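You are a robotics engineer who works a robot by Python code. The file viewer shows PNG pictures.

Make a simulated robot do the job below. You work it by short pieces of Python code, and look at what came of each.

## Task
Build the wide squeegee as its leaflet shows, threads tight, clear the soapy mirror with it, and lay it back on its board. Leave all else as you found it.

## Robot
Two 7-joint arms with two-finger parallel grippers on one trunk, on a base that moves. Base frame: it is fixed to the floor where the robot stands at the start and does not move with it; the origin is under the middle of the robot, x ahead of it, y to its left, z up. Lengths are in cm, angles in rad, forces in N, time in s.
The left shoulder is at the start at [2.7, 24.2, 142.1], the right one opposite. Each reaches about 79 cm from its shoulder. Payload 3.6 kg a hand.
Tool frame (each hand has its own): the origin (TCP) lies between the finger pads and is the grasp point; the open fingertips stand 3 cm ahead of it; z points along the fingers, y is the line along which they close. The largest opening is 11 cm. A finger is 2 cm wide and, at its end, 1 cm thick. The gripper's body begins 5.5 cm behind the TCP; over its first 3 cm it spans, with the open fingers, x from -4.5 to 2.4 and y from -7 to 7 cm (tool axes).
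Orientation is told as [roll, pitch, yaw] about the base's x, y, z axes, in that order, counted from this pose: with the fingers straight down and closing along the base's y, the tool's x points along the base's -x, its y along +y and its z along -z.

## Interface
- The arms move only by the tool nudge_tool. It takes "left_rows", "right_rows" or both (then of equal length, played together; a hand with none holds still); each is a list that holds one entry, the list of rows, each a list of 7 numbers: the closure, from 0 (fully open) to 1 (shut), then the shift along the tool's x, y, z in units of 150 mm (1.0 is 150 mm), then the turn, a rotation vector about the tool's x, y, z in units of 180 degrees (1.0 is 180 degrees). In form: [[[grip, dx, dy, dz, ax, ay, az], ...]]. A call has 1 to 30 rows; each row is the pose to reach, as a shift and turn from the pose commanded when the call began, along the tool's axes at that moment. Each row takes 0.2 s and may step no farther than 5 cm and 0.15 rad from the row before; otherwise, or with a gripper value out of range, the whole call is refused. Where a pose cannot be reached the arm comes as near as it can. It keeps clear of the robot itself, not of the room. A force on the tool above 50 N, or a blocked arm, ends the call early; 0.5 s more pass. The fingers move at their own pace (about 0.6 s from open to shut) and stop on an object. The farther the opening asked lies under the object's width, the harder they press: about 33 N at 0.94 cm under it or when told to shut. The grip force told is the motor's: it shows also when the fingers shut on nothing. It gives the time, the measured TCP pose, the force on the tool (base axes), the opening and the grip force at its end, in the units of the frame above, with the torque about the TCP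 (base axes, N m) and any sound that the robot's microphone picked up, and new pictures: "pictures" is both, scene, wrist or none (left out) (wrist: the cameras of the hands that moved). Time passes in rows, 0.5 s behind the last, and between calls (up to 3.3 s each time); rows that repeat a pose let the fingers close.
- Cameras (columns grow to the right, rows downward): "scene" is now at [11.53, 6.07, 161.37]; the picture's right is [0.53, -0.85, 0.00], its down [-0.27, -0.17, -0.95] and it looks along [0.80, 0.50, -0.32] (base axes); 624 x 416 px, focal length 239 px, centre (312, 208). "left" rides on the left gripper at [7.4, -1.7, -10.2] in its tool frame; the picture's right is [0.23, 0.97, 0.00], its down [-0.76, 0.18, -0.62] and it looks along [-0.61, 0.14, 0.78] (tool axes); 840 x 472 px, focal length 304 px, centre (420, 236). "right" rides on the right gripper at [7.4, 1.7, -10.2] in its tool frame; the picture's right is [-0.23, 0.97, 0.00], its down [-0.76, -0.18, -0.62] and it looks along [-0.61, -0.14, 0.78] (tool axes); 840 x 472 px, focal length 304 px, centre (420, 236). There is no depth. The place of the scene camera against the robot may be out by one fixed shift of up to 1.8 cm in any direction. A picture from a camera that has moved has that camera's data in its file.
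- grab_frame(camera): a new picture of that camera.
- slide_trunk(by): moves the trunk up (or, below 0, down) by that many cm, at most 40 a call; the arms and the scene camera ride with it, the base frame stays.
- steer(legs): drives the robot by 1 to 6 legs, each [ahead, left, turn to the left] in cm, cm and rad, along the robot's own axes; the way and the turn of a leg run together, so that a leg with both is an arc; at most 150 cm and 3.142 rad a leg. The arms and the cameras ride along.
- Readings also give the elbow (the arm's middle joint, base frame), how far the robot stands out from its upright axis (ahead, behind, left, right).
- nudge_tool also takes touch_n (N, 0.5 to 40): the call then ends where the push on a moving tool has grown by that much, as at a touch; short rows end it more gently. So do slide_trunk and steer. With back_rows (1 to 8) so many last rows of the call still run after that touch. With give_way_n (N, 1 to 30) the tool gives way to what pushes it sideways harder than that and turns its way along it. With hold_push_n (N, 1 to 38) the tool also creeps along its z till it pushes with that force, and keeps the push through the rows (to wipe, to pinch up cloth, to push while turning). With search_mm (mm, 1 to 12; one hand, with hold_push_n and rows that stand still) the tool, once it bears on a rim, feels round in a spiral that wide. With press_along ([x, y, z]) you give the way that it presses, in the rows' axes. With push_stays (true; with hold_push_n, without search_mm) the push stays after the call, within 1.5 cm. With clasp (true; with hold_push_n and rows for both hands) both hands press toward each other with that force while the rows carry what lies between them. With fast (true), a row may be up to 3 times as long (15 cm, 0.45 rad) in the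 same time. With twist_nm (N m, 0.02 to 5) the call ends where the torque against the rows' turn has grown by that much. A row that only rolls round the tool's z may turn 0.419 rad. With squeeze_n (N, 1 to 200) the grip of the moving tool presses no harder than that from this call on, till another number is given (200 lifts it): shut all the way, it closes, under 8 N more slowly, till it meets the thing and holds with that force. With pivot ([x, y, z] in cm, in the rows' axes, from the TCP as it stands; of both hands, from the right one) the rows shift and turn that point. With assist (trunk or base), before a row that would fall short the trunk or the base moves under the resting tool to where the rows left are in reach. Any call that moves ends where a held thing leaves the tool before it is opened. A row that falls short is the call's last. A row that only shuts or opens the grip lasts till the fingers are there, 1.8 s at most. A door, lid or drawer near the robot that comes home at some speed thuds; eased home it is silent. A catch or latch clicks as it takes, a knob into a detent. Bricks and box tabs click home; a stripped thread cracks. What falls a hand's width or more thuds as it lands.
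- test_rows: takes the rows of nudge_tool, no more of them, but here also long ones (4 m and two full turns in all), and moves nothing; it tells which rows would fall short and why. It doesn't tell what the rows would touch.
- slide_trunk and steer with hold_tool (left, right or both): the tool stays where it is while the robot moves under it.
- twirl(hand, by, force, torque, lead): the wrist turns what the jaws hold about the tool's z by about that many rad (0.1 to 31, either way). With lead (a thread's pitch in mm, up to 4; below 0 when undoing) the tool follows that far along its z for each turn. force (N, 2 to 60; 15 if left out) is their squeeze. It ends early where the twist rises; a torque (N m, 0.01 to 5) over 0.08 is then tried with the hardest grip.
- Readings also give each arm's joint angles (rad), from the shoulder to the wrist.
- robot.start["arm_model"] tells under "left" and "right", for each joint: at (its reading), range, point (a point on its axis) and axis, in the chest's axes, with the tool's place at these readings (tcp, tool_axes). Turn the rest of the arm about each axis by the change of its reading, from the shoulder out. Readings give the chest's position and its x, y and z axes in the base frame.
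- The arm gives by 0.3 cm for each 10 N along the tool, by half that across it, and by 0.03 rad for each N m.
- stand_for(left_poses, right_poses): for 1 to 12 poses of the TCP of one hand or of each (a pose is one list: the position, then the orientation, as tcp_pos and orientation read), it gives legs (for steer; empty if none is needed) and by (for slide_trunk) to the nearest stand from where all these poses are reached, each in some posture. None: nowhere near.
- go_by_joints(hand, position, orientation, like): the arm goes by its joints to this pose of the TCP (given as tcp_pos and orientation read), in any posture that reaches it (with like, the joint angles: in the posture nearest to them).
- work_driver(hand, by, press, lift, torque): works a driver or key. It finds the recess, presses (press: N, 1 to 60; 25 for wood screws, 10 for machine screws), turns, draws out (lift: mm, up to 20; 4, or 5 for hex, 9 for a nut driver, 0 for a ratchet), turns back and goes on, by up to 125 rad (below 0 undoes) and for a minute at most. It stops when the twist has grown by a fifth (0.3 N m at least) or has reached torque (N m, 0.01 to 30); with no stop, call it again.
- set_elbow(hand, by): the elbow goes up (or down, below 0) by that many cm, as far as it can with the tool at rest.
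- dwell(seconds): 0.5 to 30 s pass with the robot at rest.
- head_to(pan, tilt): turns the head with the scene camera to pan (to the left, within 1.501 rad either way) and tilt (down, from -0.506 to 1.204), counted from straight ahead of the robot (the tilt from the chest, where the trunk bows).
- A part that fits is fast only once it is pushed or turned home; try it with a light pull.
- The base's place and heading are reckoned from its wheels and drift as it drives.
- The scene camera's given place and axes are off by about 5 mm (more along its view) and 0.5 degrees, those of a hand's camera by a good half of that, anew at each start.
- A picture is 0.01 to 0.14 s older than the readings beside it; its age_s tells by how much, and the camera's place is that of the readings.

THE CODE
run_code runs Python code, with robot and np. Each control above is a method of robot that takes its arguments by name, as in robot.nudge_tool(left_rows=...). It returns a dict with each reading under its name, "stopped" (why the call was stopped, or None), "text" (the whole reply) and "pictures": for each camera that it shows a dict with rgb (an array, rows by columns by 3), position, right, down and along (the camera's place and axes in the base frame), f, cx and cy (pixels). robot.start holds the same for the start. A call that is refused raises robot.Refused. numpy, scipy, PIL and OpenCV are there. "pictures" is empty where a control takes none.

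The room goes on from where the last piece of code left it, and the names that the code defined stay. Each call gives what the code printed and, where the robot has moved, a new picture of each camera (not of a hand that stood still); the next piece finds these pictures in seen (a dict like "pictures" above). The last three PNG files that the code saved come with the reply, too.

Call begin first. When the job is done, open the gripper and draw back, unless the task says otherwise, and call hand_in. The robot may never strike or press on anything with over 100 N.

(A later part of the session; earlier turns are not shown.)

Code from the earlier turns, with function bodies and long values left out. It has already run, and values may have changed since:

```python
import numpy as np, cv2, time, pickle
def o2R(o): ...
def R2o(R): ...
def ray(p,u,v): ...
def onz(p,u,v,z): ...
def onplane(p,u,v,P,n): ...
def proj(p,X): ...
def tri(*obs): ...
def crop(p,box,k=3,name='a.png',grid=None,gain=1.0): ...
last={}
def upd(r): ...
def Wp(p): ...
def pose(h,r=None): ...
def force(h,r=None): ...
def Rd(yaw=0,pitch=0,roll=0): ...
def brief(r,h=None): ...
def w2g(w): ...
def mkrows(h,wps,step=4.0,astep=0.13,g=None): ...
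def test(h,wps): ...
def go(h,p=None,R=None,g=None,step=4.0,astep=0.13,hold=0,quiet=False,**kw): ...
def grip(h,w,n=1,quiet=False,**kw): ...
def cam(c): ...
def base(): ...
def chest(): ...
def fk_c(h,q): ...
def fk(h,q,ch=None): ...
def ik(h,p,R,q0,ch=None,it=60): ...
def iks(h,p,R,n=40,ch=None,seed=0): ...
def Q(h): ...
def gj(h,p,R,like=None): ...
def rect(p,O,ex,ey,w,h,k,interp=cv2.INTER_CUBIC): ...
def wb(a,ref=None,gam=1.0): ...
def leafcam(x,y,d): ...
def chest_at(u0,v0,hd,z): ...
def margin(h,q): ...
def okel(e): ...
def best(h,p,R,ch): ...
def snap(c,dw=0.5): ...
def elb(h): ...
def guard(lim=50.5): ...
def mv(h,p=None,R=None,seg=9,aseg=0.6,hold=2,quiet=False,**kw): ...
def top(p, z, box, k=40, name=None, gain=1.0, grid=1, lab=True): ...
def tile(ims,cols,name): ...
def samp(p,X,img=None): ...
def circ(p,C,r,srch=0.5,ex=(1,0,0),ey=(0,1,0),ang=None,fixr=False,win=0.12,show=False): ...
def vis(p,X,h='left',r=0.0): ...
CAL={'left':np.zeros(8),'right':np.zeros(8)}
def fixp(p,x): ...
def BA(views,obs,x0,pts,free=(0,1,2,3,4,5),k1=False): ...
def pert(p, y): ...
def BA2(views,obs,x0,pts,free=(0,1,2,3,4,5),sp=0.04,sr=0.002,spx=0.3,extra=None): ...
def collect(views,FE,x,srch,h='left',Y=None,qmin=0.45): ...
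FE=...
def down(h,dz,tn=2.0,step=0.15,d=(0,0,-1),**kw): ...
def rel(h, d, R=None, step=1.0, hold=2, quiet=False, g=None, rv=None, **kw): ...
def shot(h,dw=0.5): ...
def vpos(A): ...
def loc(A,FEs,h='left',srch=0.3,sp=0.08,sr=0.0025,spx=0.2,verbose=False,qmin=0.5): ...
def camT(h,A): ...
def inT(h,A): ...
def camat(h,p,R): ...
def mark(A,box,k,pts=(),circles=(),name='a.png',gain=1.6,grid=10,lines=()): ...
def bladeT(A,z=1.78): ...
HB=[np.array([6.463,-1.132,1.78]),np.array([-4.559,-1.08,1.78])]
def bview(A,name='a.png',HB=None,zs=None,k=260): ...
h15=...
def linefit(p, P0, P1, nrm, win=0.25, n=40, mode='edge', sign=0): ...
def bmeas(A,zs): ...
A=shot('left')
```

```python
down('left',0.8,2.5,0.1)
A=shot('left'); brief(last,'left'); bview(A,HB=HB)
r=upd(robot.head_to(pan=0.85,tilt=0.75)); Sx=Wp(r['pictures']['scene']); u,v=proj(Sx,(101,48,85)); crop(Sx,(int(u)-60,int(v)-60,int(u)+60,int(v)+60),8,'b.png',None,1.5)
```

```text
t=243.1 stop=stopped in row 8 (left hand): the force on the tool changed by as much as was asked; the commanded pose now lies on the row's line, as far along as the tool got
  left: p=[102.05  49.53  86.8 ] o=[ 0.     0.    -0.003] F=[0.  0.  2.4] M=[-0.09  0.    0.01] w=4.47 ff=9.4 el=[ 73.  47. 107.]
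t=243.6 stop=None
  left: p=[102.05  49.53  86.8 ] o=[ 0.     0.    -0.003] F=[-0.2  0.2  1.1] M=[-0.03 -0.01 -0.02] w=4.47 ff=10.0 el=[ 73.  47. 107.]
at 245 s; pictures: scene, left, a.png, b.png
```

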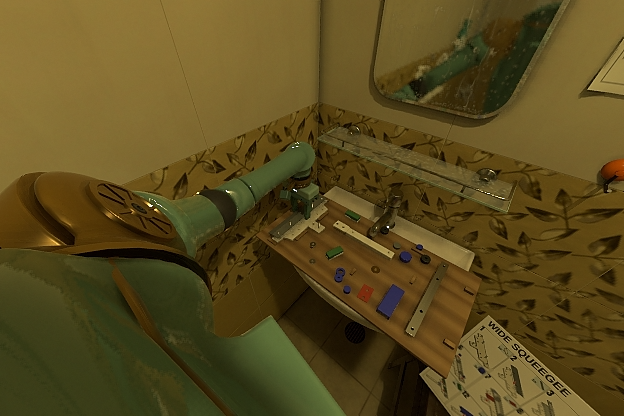

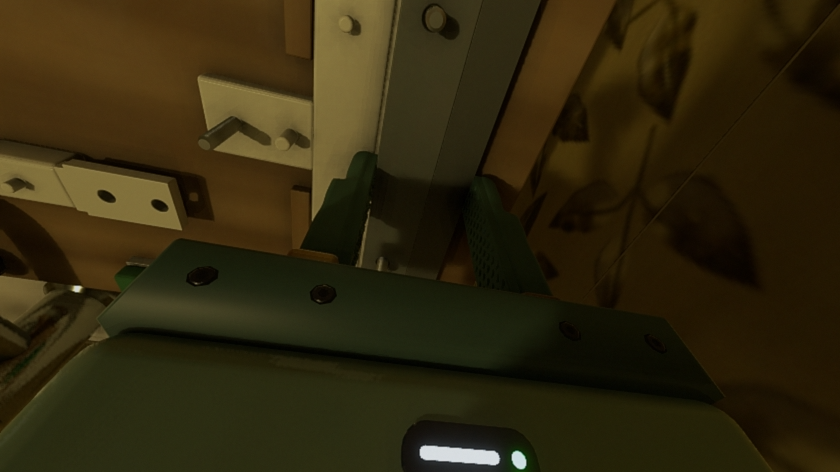

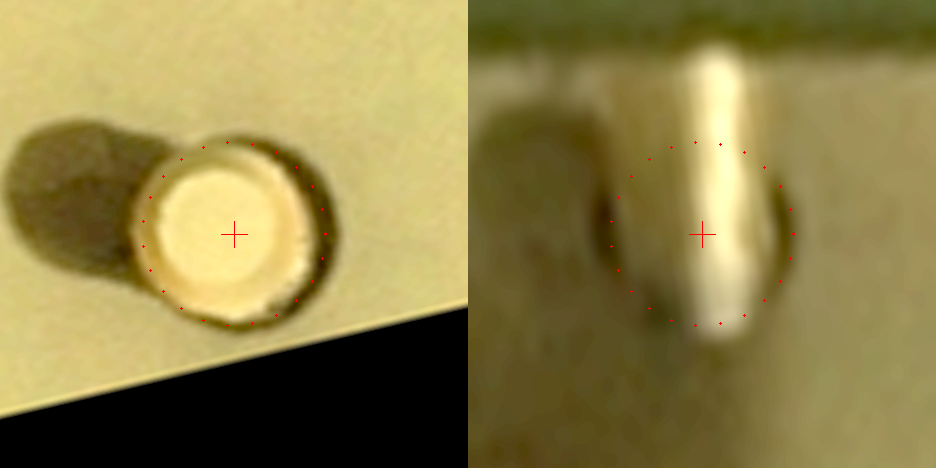

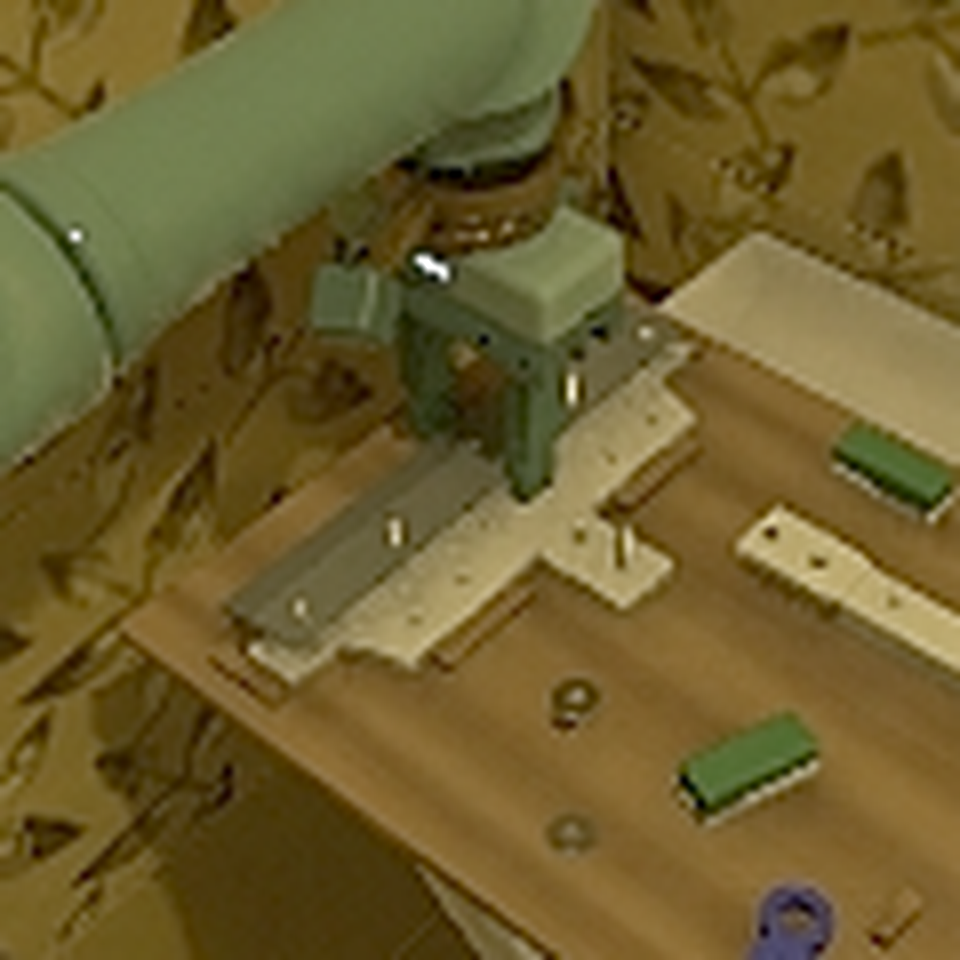

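```python
rel('left',(0,0,0.1))
r=grip('left',5.6,n=3); print([l for l in r['text'].split('\n') if 'sound' in l or 'hear' in l])
rel('left',(0,0,4),step=1)
mv('left',(100,44,92),Rd(0.5,-0.3),g=0)
A=shot('left')
crop(A,(250,0,750,300),3,'a.png',20,1.6)
```

```text
t=245.4 stop=None
  left: p=[102.17  49.5   86.71] o=[ 0.     0.    -0.003] F=[ 0.1 -0.1 -0.7] M=[-0.01  0.   -0.04] w=4.47 ff=9.5 el=[ 73.  46. 107.]
t=246.4 stop=None
  left: p=[102.21  49.5   86.76] o=[ 0.     0.002 -0.003] F=[ 0.2 -1.2  0.5] M=[-0.02  0.01 -0.02] w=5.56 ff=0.1 el=[ 73.  47. 107.]
[]
t=247.8 stop=None
  left: p=[101.97  49.6   90.73] o=[ 0.     0.002 -0.003] F=[-0.1 -0.6  0. ] M=[-0.02  0.01 -0.01] w=5.56 ff=0.0 el=[ 73.  48. 108.]
t=249.4 stop=None
  left: p=[100.19  43.98  92.08] o=[-0.    -0.305  0.5  ] F=[ 0.3 -0.3  0. ] M=[ 0.01  0.01 -0.02] w=11.0 ff=0.1 el=[ 67.  49. 106.]
at 250 s; pictures: scene, left, a.png
```

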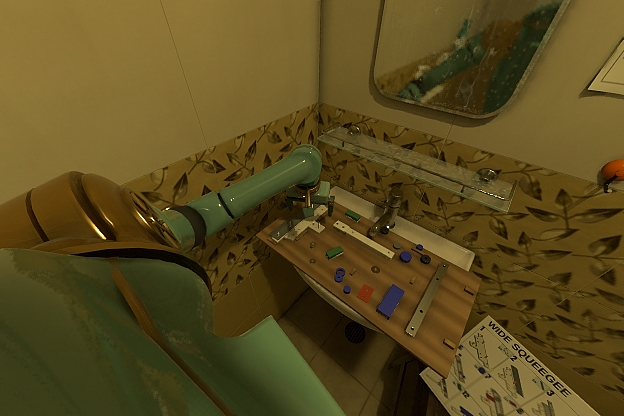

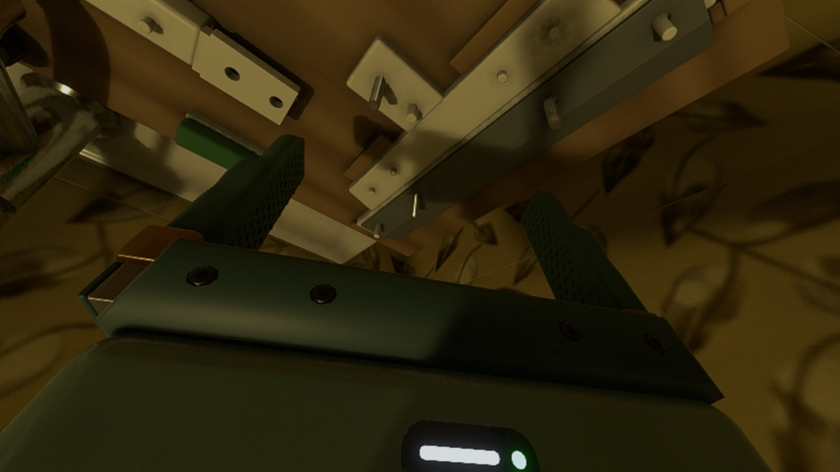

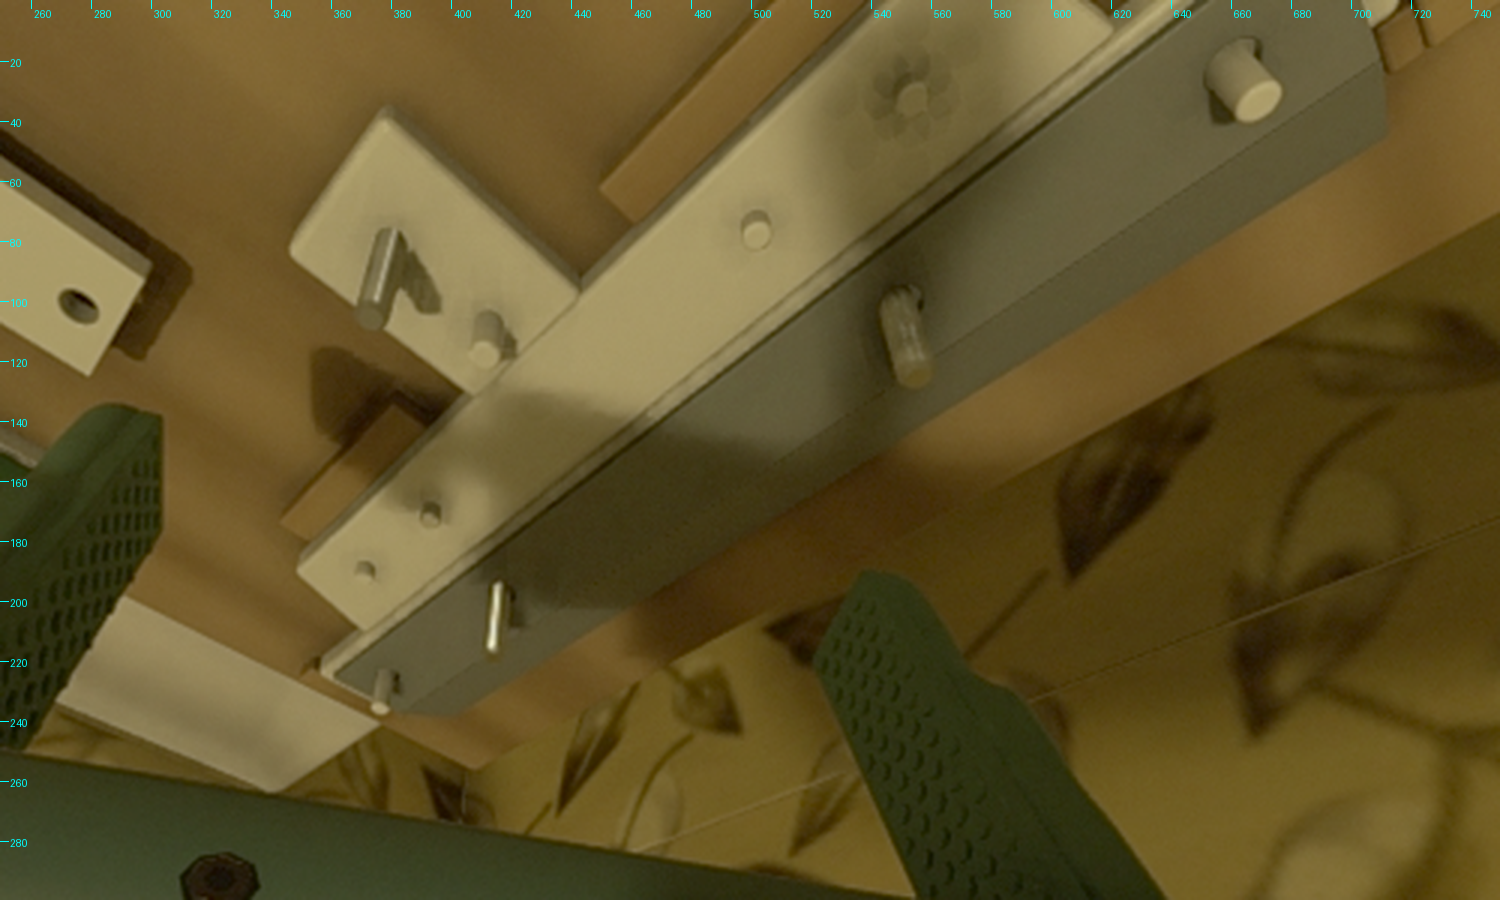

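```python
for k in('b1','b2','b3','b4'): FE.pop(k)
mv('left',(97,30,95),Rd(0),g=w2g(3.4),hold=0)
mv('left',(99,8,93),Rd(0),hold=0)
mv('left',(101.8,6.05,88),Rd(-0.004))
A=shot('left'); A,y,_=loc(A,FE,verbose=True); print(A['tp'],R2o(A['tR']))
e=np.array([101.8,6.03,86.65])-A['tp']; rel('left',e,step=0.3,touch_n=3)
A=shot('left'); A,y,_=loc(A,FE,verbose=True); print(A['tp'],R2o(A['tR']))
```

```text
t=252.6 stop=None
  left: p=[97.11 30.06 95.  ] o=[-0.002  0.     0.   ] F=[ 0.2 -0.9  0. ] M=[ 0.03 -0.01  0.03] w=7.11 ff=0.3 el=[ 74.  46. 107.]
t=257.0 stop=None
  left: p=[99.15  7.86 92.93] o=[0.002 0.001 0.001] F=[-0.1 -0.6  0.2] M=[ 0.01 -0.03 -0.01] w=3.42 ff=0.1 el=[ 80.  29. 105.]
t=257.9 stop=None
  left: p=[101.74   6.07  88.11] o=[ 0.003 -0.003 -0.006] F=[ 0.2  1.2 -0.1] M=[-0.04 -0.01  0.03] w=3.42 ff=0.1 el=[ 80.  26. 105.]
   loc [('brass', 0.64), ('g1', 0.13), ('h1', 0.11), ('h2', 0.01), ('s2', 0.06)] [ 0.02  -0.047  0.008] [ 3.62   0.592 -1.643]
[101.765   6.021  88.118] [ 0.007 -0.006 -0.008]
t=260.0 stop=None
  left: p=[101.84   6.04  86.55] o=[ 0.003 -0.006 -0.007] F=[-0.3 -0.3  0.3] M=[-0.   -0.03  0.  ] w=3.42 ff=0.0 el=[ 80.  25. 105.]
   loc [('brass', 0.58), ('g1', 0.11), ('h1', 0.13), ('s2', 0.28), ('s3', 0.2)] [-0.013  0.07  -0.133] [ 1.308  1.336 -2.371]
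[101.822   6.125  86.417] [ 0.003 -0.005 -0.01 ]
at 261 s; pictures: scene, left
```

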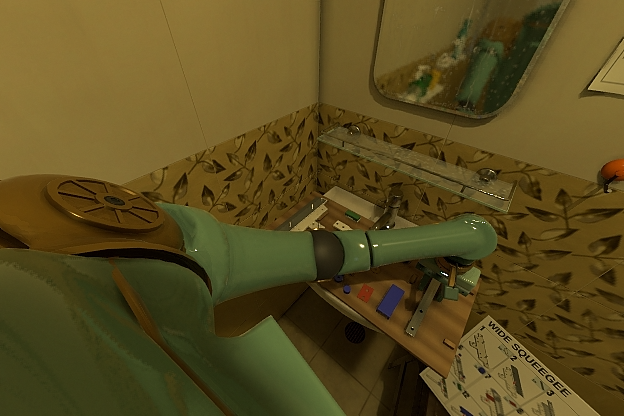

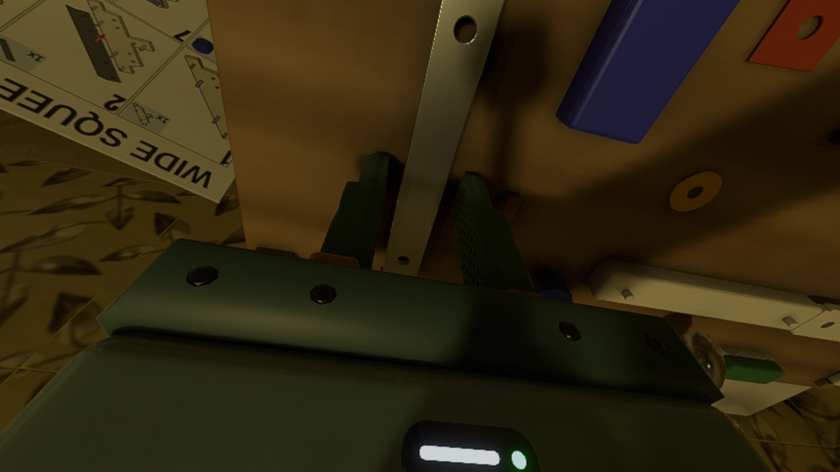

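```python
rel('left',(0,-0.05,0.12))
grip('left',0,squeeze_n=22)
A0=shot('left'); A0,y,_=loc(A0,{k:FE[k] for k in FE if k[0]!='s'},verbose=True); print(A0['tp'])
rel('left',(0,0,2.5),step=0.5)
A=shot('left'); T=inT('left',A); zt=A0['tp'][2]-84.28
for P_ in (A0,A):
  T=inT('left',P_)
  for x in (6.45,-4.55):
    f=circ(T,(x,0.05,zt),0.35,srch=0.3); print('  hole',f['C'],round(f['r'],3),f['q'],f['uv'])
crop(A,(330,0,530,290),4,'a.png',10,2.0)
```

```text
t=261.2 stop=None
  left: p=[101.8    6.12  86.75] o=[ 0.002 -0.006 -0.008] F=[0.5 0.  0.2] M=[-0.04  0.04  0.  ] w=3.42 ff=0.0 el=[ 80.  25. 105.]
t=262.4 stop=None
  left: p=[101.83   6.16  86.77] o=[ 0.002 -0.006 -0.008] F=[0.2 0.2 2.3] M=[-0.01  0.01  0.01] w=1.9 ff=18.9 el=[ 80.  25. 105.]
   loc [('brass', 0.54), ('g1', 0.23), ('h1', 0.1)] [ 0.017 -0.071 -0.177] [ 1.597  1.785 -0.979]
[101.875   6.072  86.593]
t=264.3 stop=None
  left: p=[101.86   6.14  89.09] o=[ 0.002 -0.006 -0.008] F=[0.6 0.4 0.1] M=[ 0.03 -0.01  0.03] w=1.9 ff=19.6 el=[ 81.  26. 105.]
  hole [6.385 0.03  2.313] 0.377 1.0 [465.91   30.113]
  hole [-4.488  0.086  2.313] 0.289 0.5 [403.959 258.308]
  hole [6.39  0.03  2.313] 0.375 0.8333333333333334 [465.964  29.957]
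  hole [-4.561  0.086  2.313] 0.36 0.625 [403.693 259.234]
at 265 s; pictures: scene, left, a.png
```

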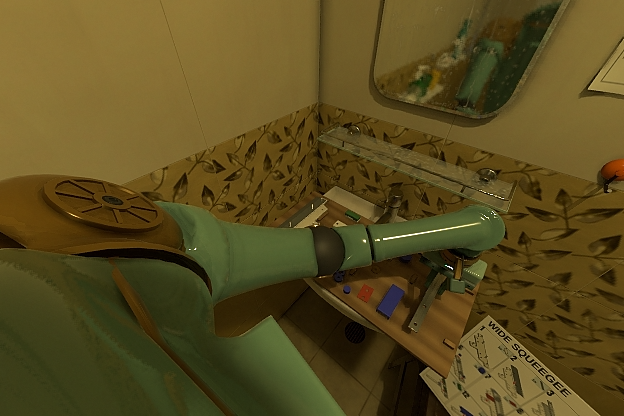

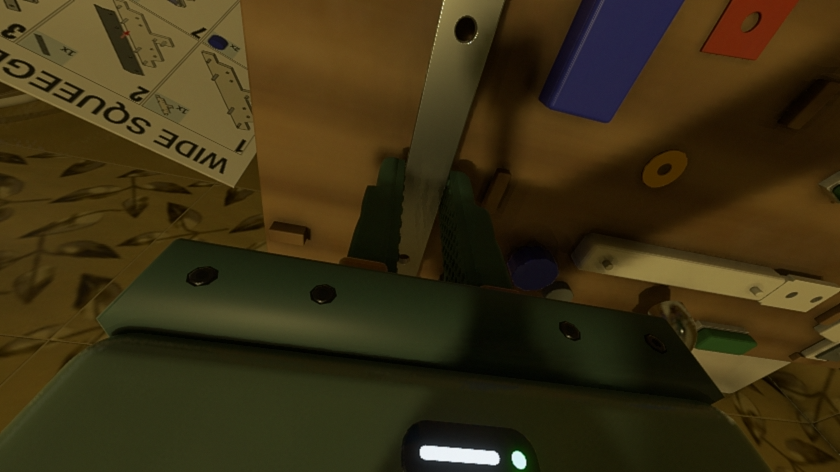

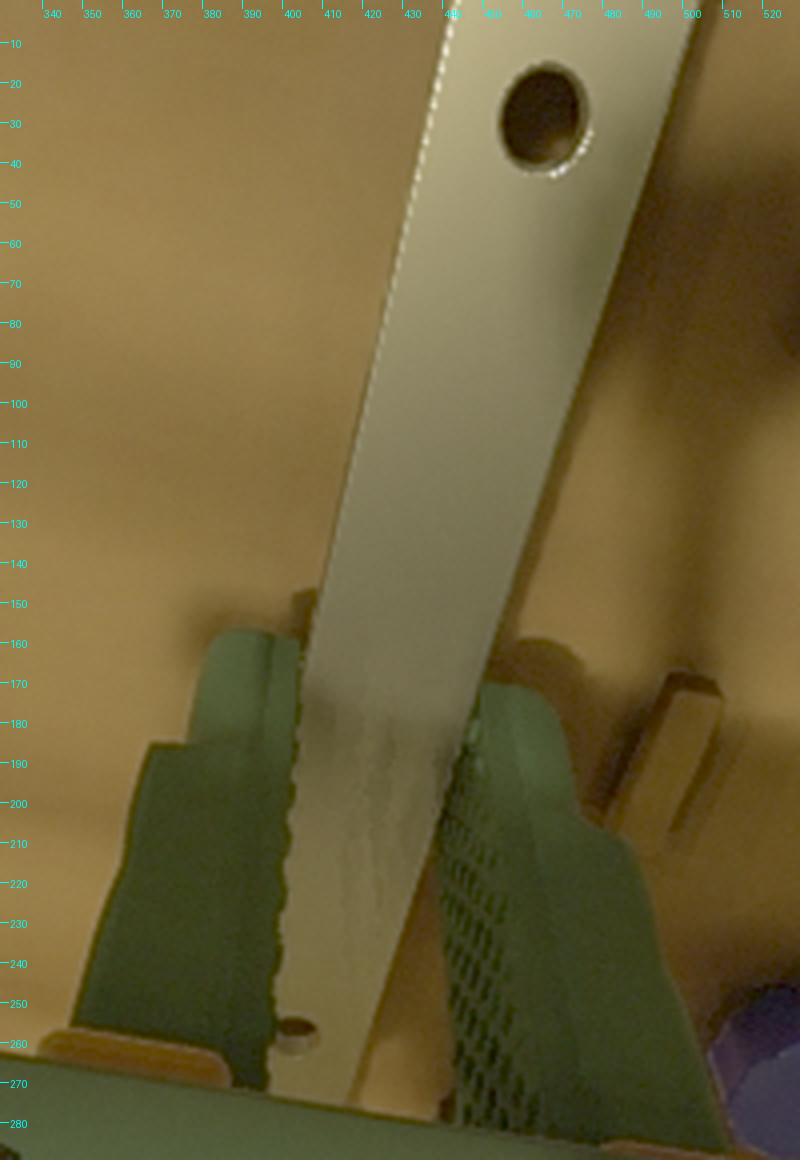

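```python
HS=[np.array([6.39,0.035,2.37]),np.array([-4.61,0.09,2.37])]
for p in [(95,6,93),(94,18,93),(95,34,93),(101.9,41,92),(101.9,48.4,90.5)]:
    r=mv('left',p,Rd(-0.008,-0.003),hold=0,step=2.5,quiet=True)
    if r['stopped']: break
mv('left',(101.92,48.37,88.95),Rd(-0.008,-0.003),step=0.6)
A=shot('left'); print(A['tp'],R2o(A['tR']))
def smeas(A,zs):
    T=inT('left',A)
    h=circ(T,HS[0],0.37,srch=0.0,win=0.05); s=circ(T,(HS[0][0],HS[0][1],zs),0.215,srch=0.2,win=0.05)
    x1,q1=linefit(T,(6.5,1.04,2.37),(1.5,1.06,2.37),(0,1,0),mode='edge')
    zp=zs+2.22; x2,q2=linefit(T,(5.5,-4.05,zp),(-2.0,-4.05,zp),(0,1,0),win=0.3,mode='edge',sign=1)
    yb=(0.02+x1[1]-x1[0])/5; yh=(x2[1]-x2[0])/7.5
    d=s['C']-h['C']; print(f"hole {h['C']} r{h['r']:.2f} q{h['q']:.2f}  stud-hole u {-d[0]:.3f} v {d[1]:.3f} r{s['r']:.2f} q{s['q']:.2f} | yaw strip {yb:.4f} ({q1}) head {yh:.4f} ({q2}) {x2}")
    return -d[0],d[1],yh-0.005
print(smeas(A,A['tp'][2]-85.9)); bview(A,HB=HS)
top(A,83.68,(94,108,40,53),70,'b.png',2.0,1)
```

```text
t=275.0 stop=None
  left: p=[101.81  48.12  88.93] o=[ 0.001 -0.005 -0.01 ] F=[ 0.6  0.1 -1.1] M=[-0.02 -0.    0.  ] w=1.9 ff=19.5 el=[ 73.  48. 108.]
[101.803  48.128  88.94 ] [ 0.001 -0.005 -0.01 ]
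hole [6.37  0.031 2.37 ] r0.37 q0.85  stud-hole u 0.080 v 0.090 r0.21 q0.94 | yaw strip 0.0001 (1.0) head 0.0144 (0.6) [0.042 0.149]
(np.float64(0.0795465621444933), np.float64(0.0904819829602232), np.float64(0.009378693808405537))
at 276 s; pictures: scene, left, a.png, b.png
```

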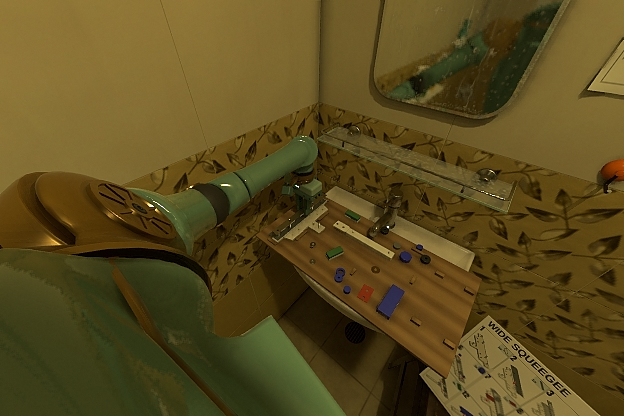

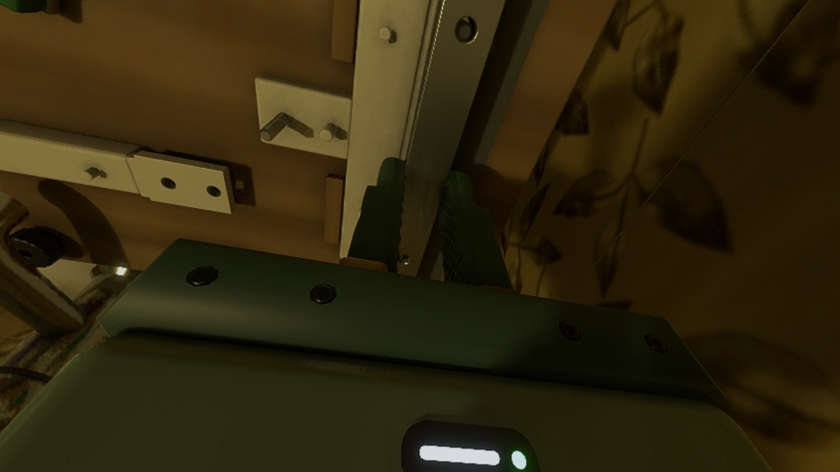

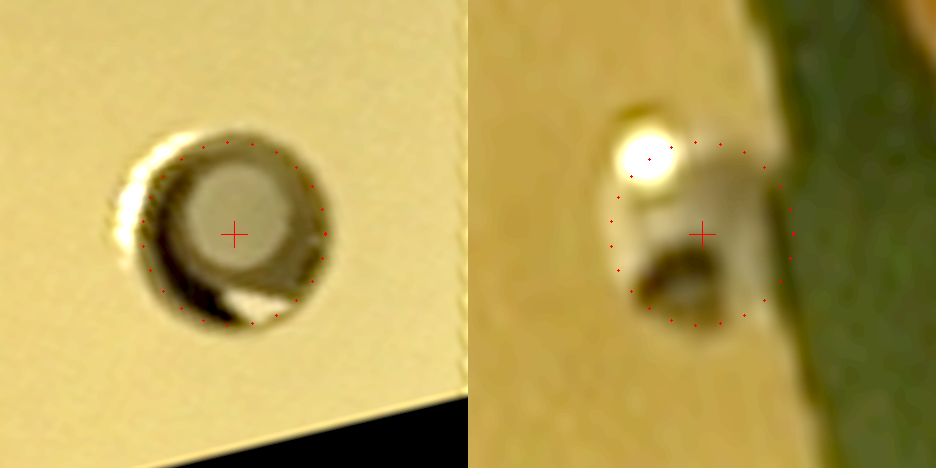

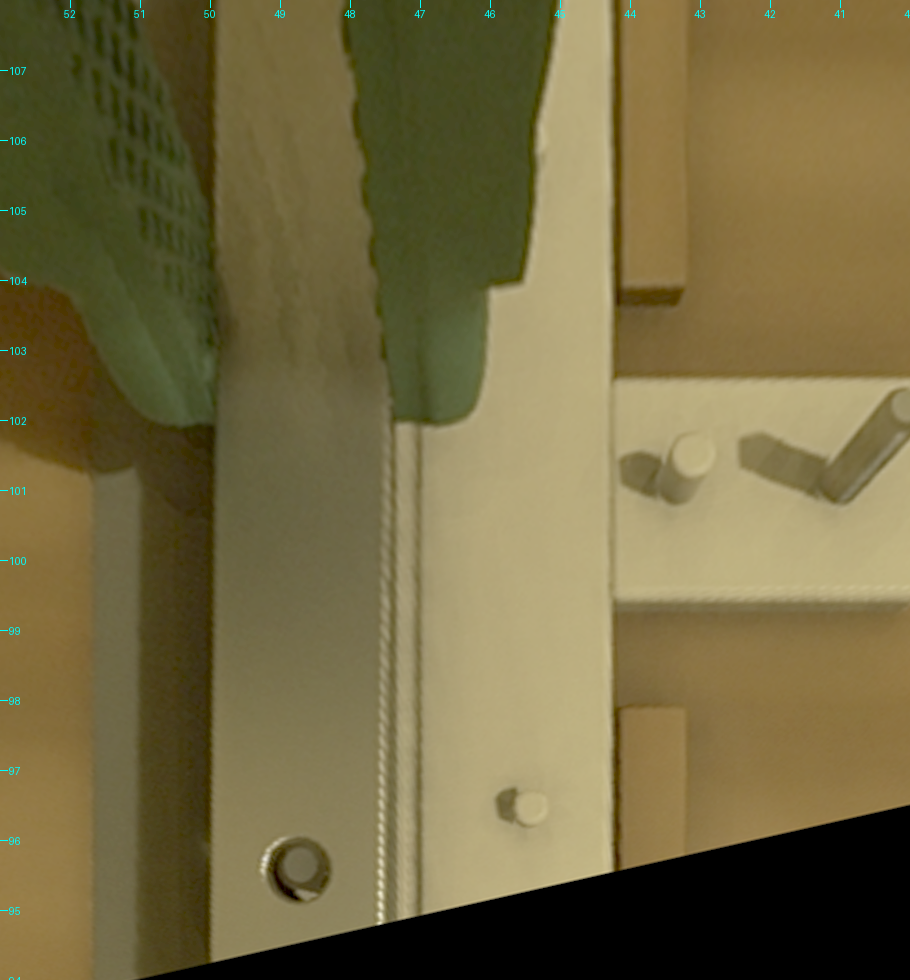

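```python
du,dv,dy=0.08,0.09,0.008
for it in range(6):
    rel('left',(du*0.9,(dv+dy*6.4)*0.9,0),rv=(0,0,dy if abs(dy)>0.003 else 0),quiet=True)
    A=shot('left'); print(A['tp'],R2o(A['tR'])); du,dv,dy=smeas(A,A['tp'][2]-85.9); dy-=0.001
    if max(abs(du),abs(dv),abs(dv+11*dy))<0.055: break
bview(A,HB=HS)
```

```text
[101.837  48.329  89.08 ] [-0.004  0.003 -0.003]
hole [6.374 0.03  2.37 ] r0.37 q0.83  stud-hole u 0.055 v 0.068 r0.26 q0.62 | yaw strip 0.0001 (1.0) head 0.0044 (0.6) [0.025 0.058]
[102.031  48.587  89.   ] [-0.004  0.003 -0.003]
hole [6.377 0.034 2.37 ] r0.37 q0.73  stud-hole u 0.090 v 0.208 r0.28 q0.48 | yaw strip -0.0001 (1.0) head 0.0047 (0.6) [-0.107 -0.072]
[102.027  48.631  89.01 ] [-0.004  0.003 -0.003]
hole [6.379 0.036 2.37 ] r0.37 q0.75  stud-hole u 0.115 v 0.221 r0.25 q0.50 | yaw strip -0.0004 (1.0) head 0.0044 (0.6) [-0.244 -0.211]
[102.045  48.764  89.05 ] [-0.004  0.003 -0.003]
hole [6.372 0.036 2.37 ] r0.37 q0.79  stud-hole u 0.111 v 0.245 r0.24 q0.46 | yaw strip -0.0004 (1.0) head 0.0000 (0.575) [-0.3 -0.3]
[102.154  49.107  89.02 ] [-0.004  0.003 -0.003]
hole [6.378 0.044 2.37 ] r0.36 q0.79  stud-hole u 0.124 v 0.240 r0.23 q0.48 | yaw strip -0.0002 (1.0) head -0.0025 (0.7) [-0.274 -0.293]
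[102.365  49.241  89.02 ] [-0.003  0.003 -0.01 ]
hole [6.375 0.043 2.37 ] r0.36 q0.83  stud-hole u -0.074 v -0.006 r0.24 q0.54 | yaw strip -0.0007 (0.975) head 0.0004 (0.475) [-0.082 -0.079]
at 283 s; pictures: scene, left, a.png
```

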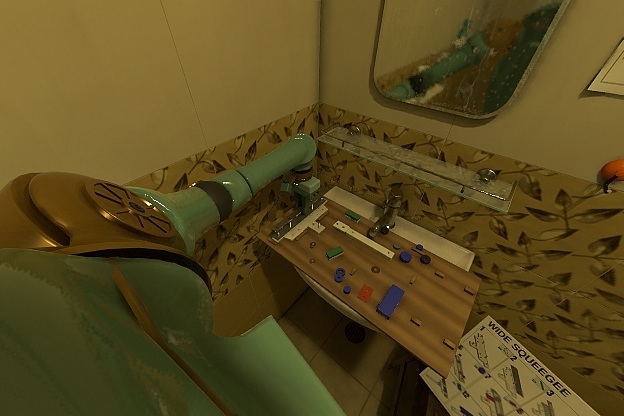

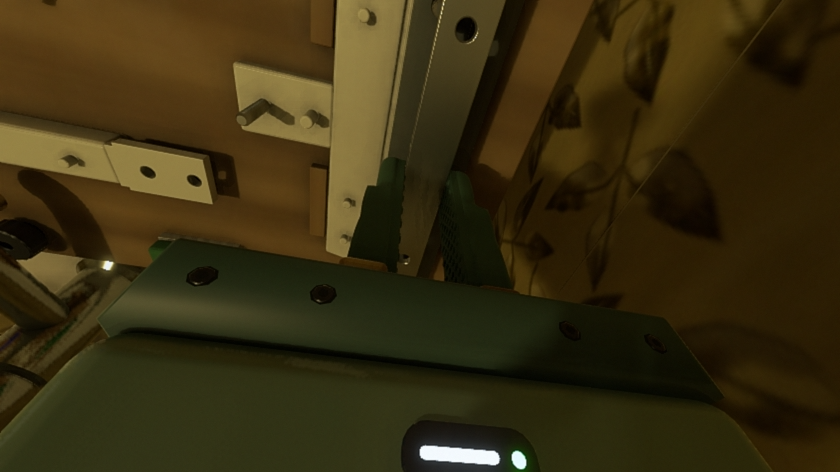

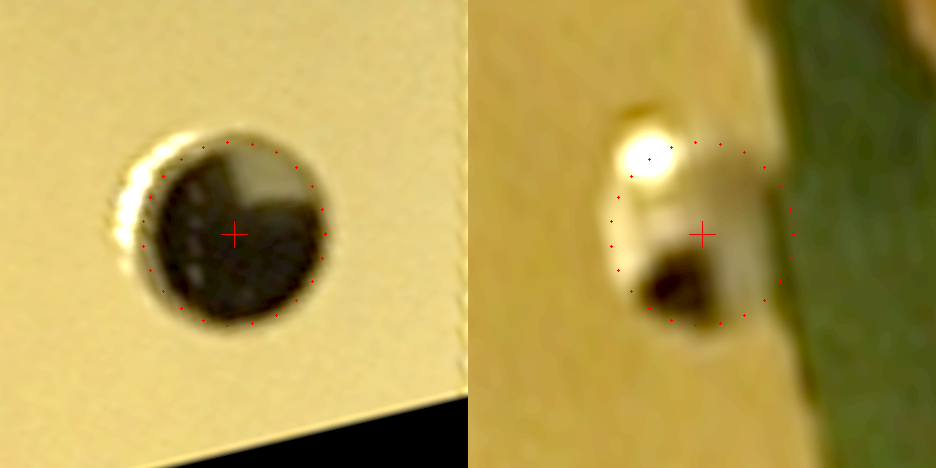

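```python
h16=r'''
LOG=[]
def shot(h,dw=0.5):
    A=fixp(snap(h,dw),CAL[h]); A['h']=h; A['w']=last[h+'_gripper_width']; A['t']=last['t']; LOG.append(A); return A
'''
open('h16.py','w').write(h16); exec(h16)
rel('left',(-0.42,-0.98,0),step=0.4)
A=shot('left'); print(A['tp'],R2o(A['tR'])); smeas(A,A['tp'][2]-85.9); bview(A,HB=HS)
HF={'TS':((101.0,41.08,85.93),0.22),'TP':((101.0,43.38,84.7),0.28),'q2':((96.5,45.48,84.05),0.2),'S1':((95.5,48.39,85.9),0.215)}
cs=[]
for k,(C,r) in HF.items():
    f=circ(A,C,r,srch=0.2,win=0.06); print(k,f['C'],round(f['r'],3),f['q']); cs.append((f['C'],f['r'],'red'))
mark(A,(240,0,500,160),6,circles=cs,name='b.png')
```

```text
t=283.9 stop=None
  left: p=[101.82  48.23  88.98] o=[-0.003  0.003 -0.009] F=[ 0.4 -0.5 -0.6] M=[0.   0.   0.01] w=1.9 ff=19.8 el=[ 73.  48. 108.]
[101.855  48.237  89.01 ] [-0.003  0.003 -0.009]
hole [6.372 0.033 2.37 ] r0.36 q0.81  stud-hole u 0.047 v 0.109 r0.21 q1.00 | yaw strip -0.0006 (1.0) head 0.0132 (0.575) [0.075 0.174]
TS [101.052  41.223  85.93 ] 0.216 0.5208333333333334
TP [100.856  43.501  84.7  ] 0.289 0.7083333333333334
q2 [96.605 45.661 84.05 ] 0.243 0.6458333333333334
S1 [95.693 48.486 85.9  ] 0.29 0.6041666666666666
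at 284 s; pictures: scene, left, a.png, b.png
```

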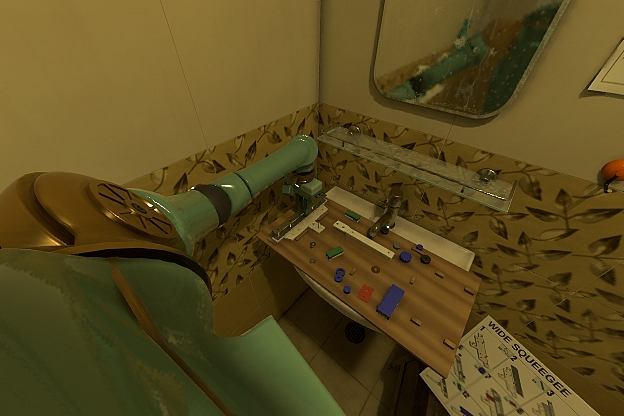

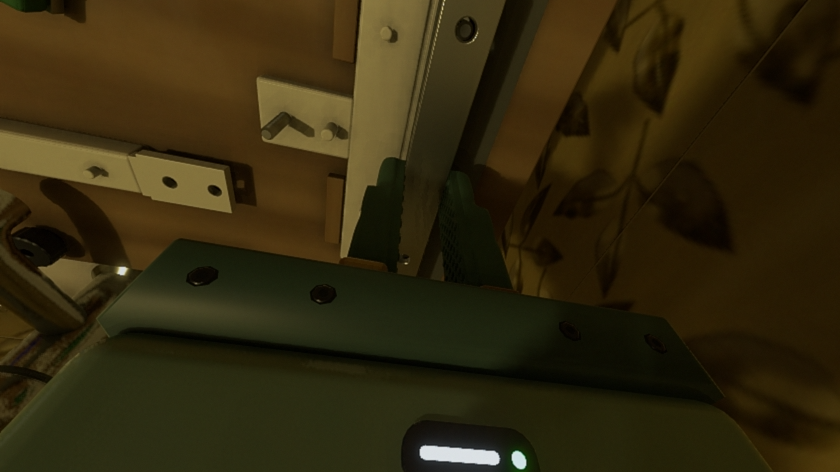

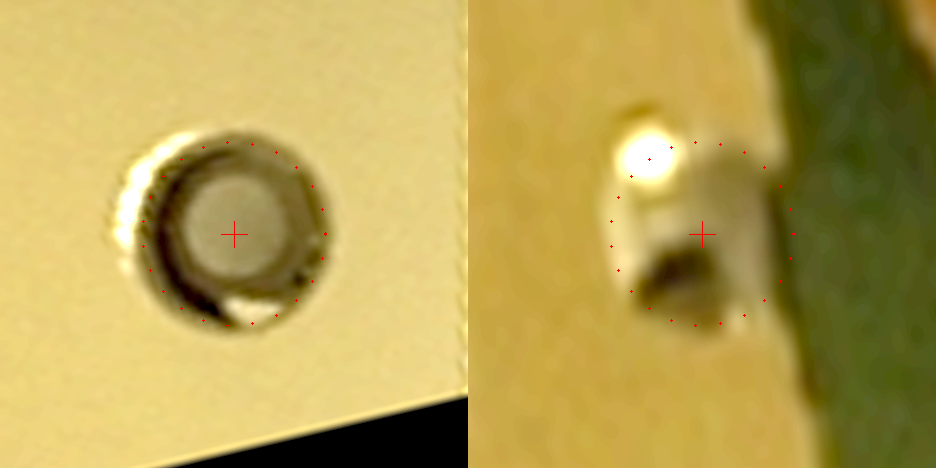

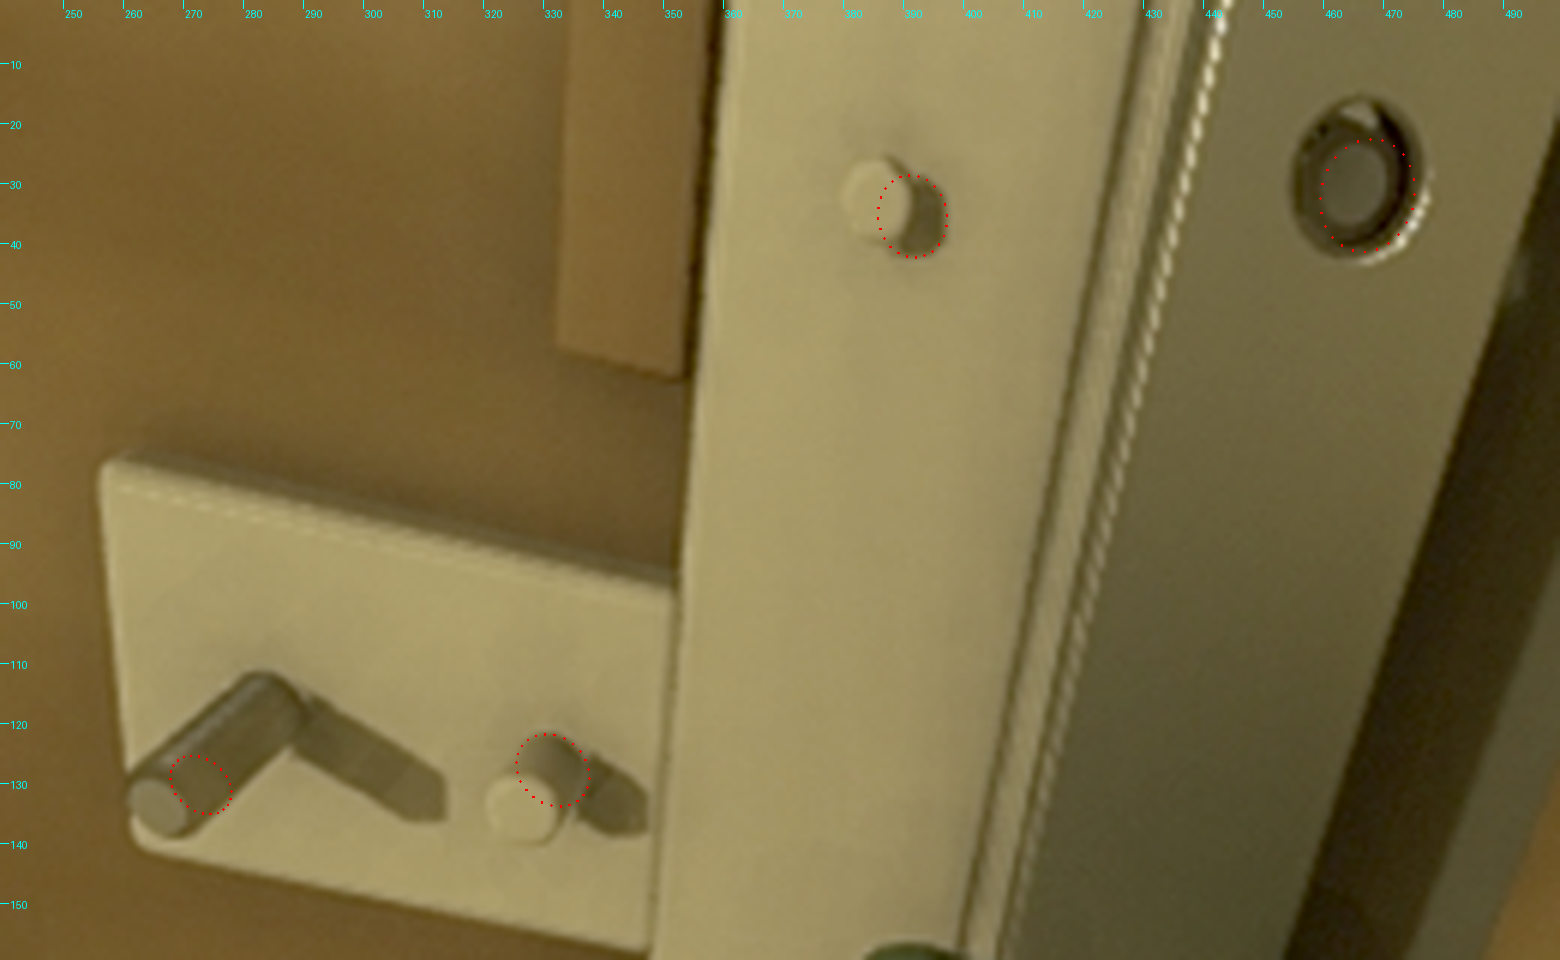

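```python
h17=r'''
def disc(p,C,r,srch=0.2,sign=1,ex=(1,0,0),ey=(0,1,0),cap=0.06,d=0.05,ang=None,ch=None):
    # disc of fixed radius that is brighter (sign=1) or darker (-1) than what lies round it
    C=np.array(C,float); ex=np.array(ex,float); ey=np.array(ey,float)
    A=np.linspace(0,2*np.pi,40,endpoint=False) if ang is None else np.array(ang); D=np.cos(A)[:,None]*ex+np.sin(A)[:,None]*ey
    ch=np.ones(3)/3 if ch is None else np.array(ch,float)
    for s,st in((srch,0.02),(0.03,0.005)):
        g=np.arange(-s,s+1e-6,st); G=g[:,None,None]*ex+g[None,:,None]*ey; X=C+G[:,:,None,:]
        df=sign*((samp(p,X+D*(r-d))-samp(p,X+D*(r+d)))@ch)
        sc=np.tanh(df/cap).mean(-1); i,j=np.unravel_index(sc.argmax(),sc.shape); C=C+G[i,j]
    return dict(C=C,r=r,q=float(sc.max()),uv=proj(p,C))
'''
open('h17.py','w').write(h17); exec(h17)
def smeas(A):
    T=inT('left',A); zs=A['tp'][2]-85.9
    s=disc(T,(HS[0][0],HS[0][1]+0.08,zs),0.215,0.2)
    zp=zs+2.22; x2,q2=linefit(T,(5.5,-4.05,zp),(-2.0,-4.05,zp),(0,1,0),win=0.3,mode='edge',sign=1); yh=(x2[1]-x2[0])/7.5
    q2=disc(T,(5.35,-2.8,zs+1.85),0.2,0.3,cap=0.03)
    d=s['C']-np.array([6.372,0.033,0]); print(f"stud-hole u {-d[0]:.3f} v {d[1]:.3f} q{s['q']:.2f} | head yaw {yh:.4f} line {x2} padpin {q2['C']} {q2['q']:.2f}")
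    return -d[0],d[1],yh-0.003
smeas(A)
rel('left',(0.045,0.16,0),rv=(0,0,0.009),quiet=True)
A=shot('left'); print(A['tp'],R2o(A['tR'])); smeas(A); bview(A,HB=HS)
```

```text
stud-hole u 0.052 v 0.132 q0.97 | head yaw 0.0132 line [0.075 0.174] padpin [ 5.385 -2.835  4.96 ] 0.92
[101.969  48.396  88.98 ] [-0.    -0.001 -0.004]
stud-hole u -0.008 v 0.117 q0.87 | head yaw 0.0076 line [-0.018  0.04 ] padpin [ 5.5  -2.92  4.93] 0.97
at 286 s; pictures: scene, a.png
```

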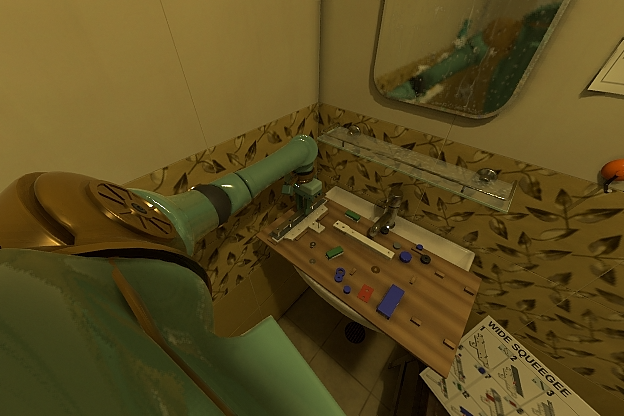

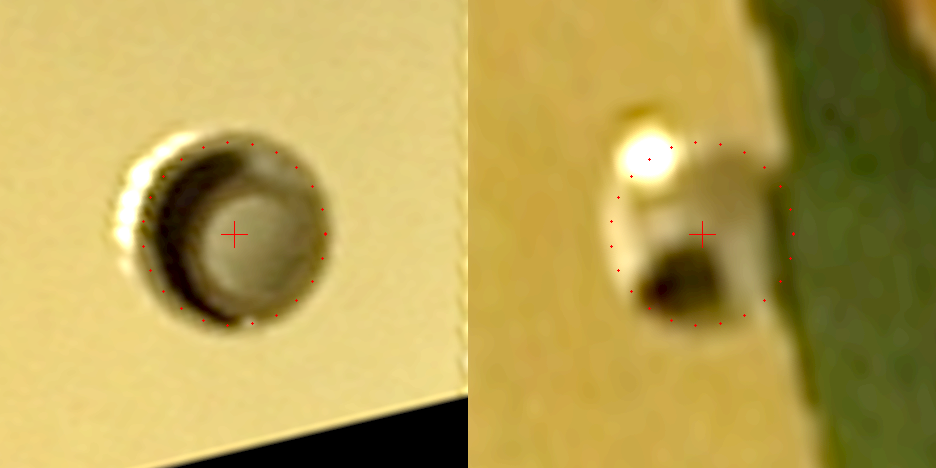

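```python
rel('left',(-0.03,0.05,-0.15),rv=(0,0,0.002),quiet=True)
down('left',1.0,3.0,0.1)
A=shot('left'); brief(last,'left'); bview(A,HB=HS)
```

```text
t=288.7 stop=None
  left: p=[101.96  48.56  87.85] o=[-0.002 -0.001 -0.004] F=[-0.3 -0.1 -0.7] M=[ 0.01 -0.    0.02] w=1.9 ff=19.6 el=[ 73.  47. 108.]
t=289.2 stop=None
  left: p=[101.96  48.56  87.86] o=[-0.    -0.001 -0.004] F=[-0.   0.4 -0.5] M=[0.02 0.   0.  ] w=1.9 ff=19.7 el=[ 73.  47. 108.]
at 289 s; pictures: scene, left, a.png
```

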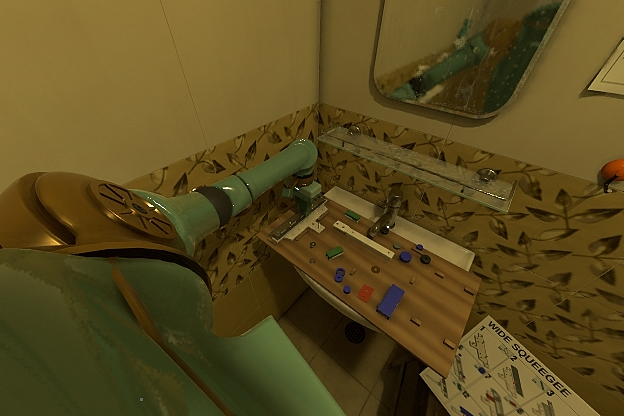

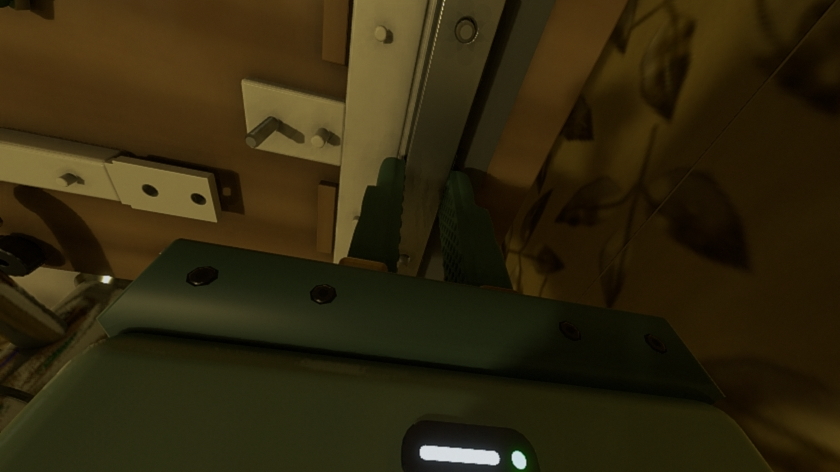

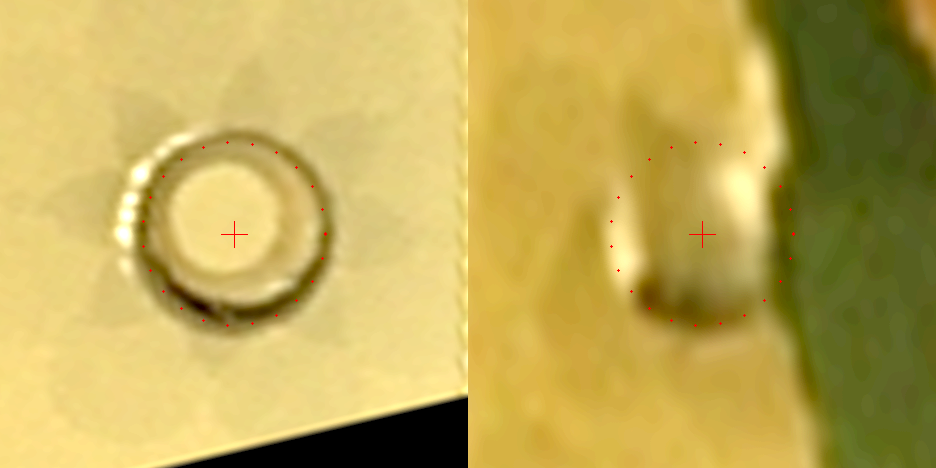

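```python
r=down('left',1.2,2.5,0.1)
z=pose('left')[0][2]
if z<87.15:
    rel('left',(0,0,0.08),quiet=True); grip('left',2.8,n=3); rel('left',(0,0,4),step=1)
    mv('left',(98,43,92),Rd(0.3,-0.25),g=0)
A=shot('left'); crop(A,(250,0,750,300),3,'a.png',20,1.6)
```

```text
t=292.1 stop=stopped in row 12 (left hand): the force on the tool changed by as much as was asked; the commanded pose now lies on the row's line, as far along as the tool got
  left: p=[102.03  48.41  87.07] o=[-0.    -0.001 -0.004] F=[0.5 0.  0.1] M=[-0.02  0.01  0.02] w=1.9 ff=19.9 el=[ 73.  47. 108.]
t=294.3 stop=None
  left: p=[101.76  48.46  87.13] o=[-0.    -0.001 -0.004] F=[-0.6 -0.3 -0.1] M=[ 0.    0.   -0.01] w=2.8 ff=0.2 el=[ 73.  47. 108.]
t=295.6 stop=None
  left: p=[101.93  48.48  91.17] o=[-0.    -0.001 -0.004] F=[-0.3 -0.3  0. ] M=[ 0.05 -0.03  0.01] w=2.8 ff=0.1 el=[ 73.  48. 109.]
t=297.0 stop=None
  left: p=[98.07 42.97 92.04] o=[-0.001 -0.253  0.308] F=[ 0.  -0.5 -0.2] M=[ 0.01  0.02 -0.02] w=11.0 ff=0.1 el=[ 66.  51. 108.]
at 297 s; pictures: scene, left, a.png
```

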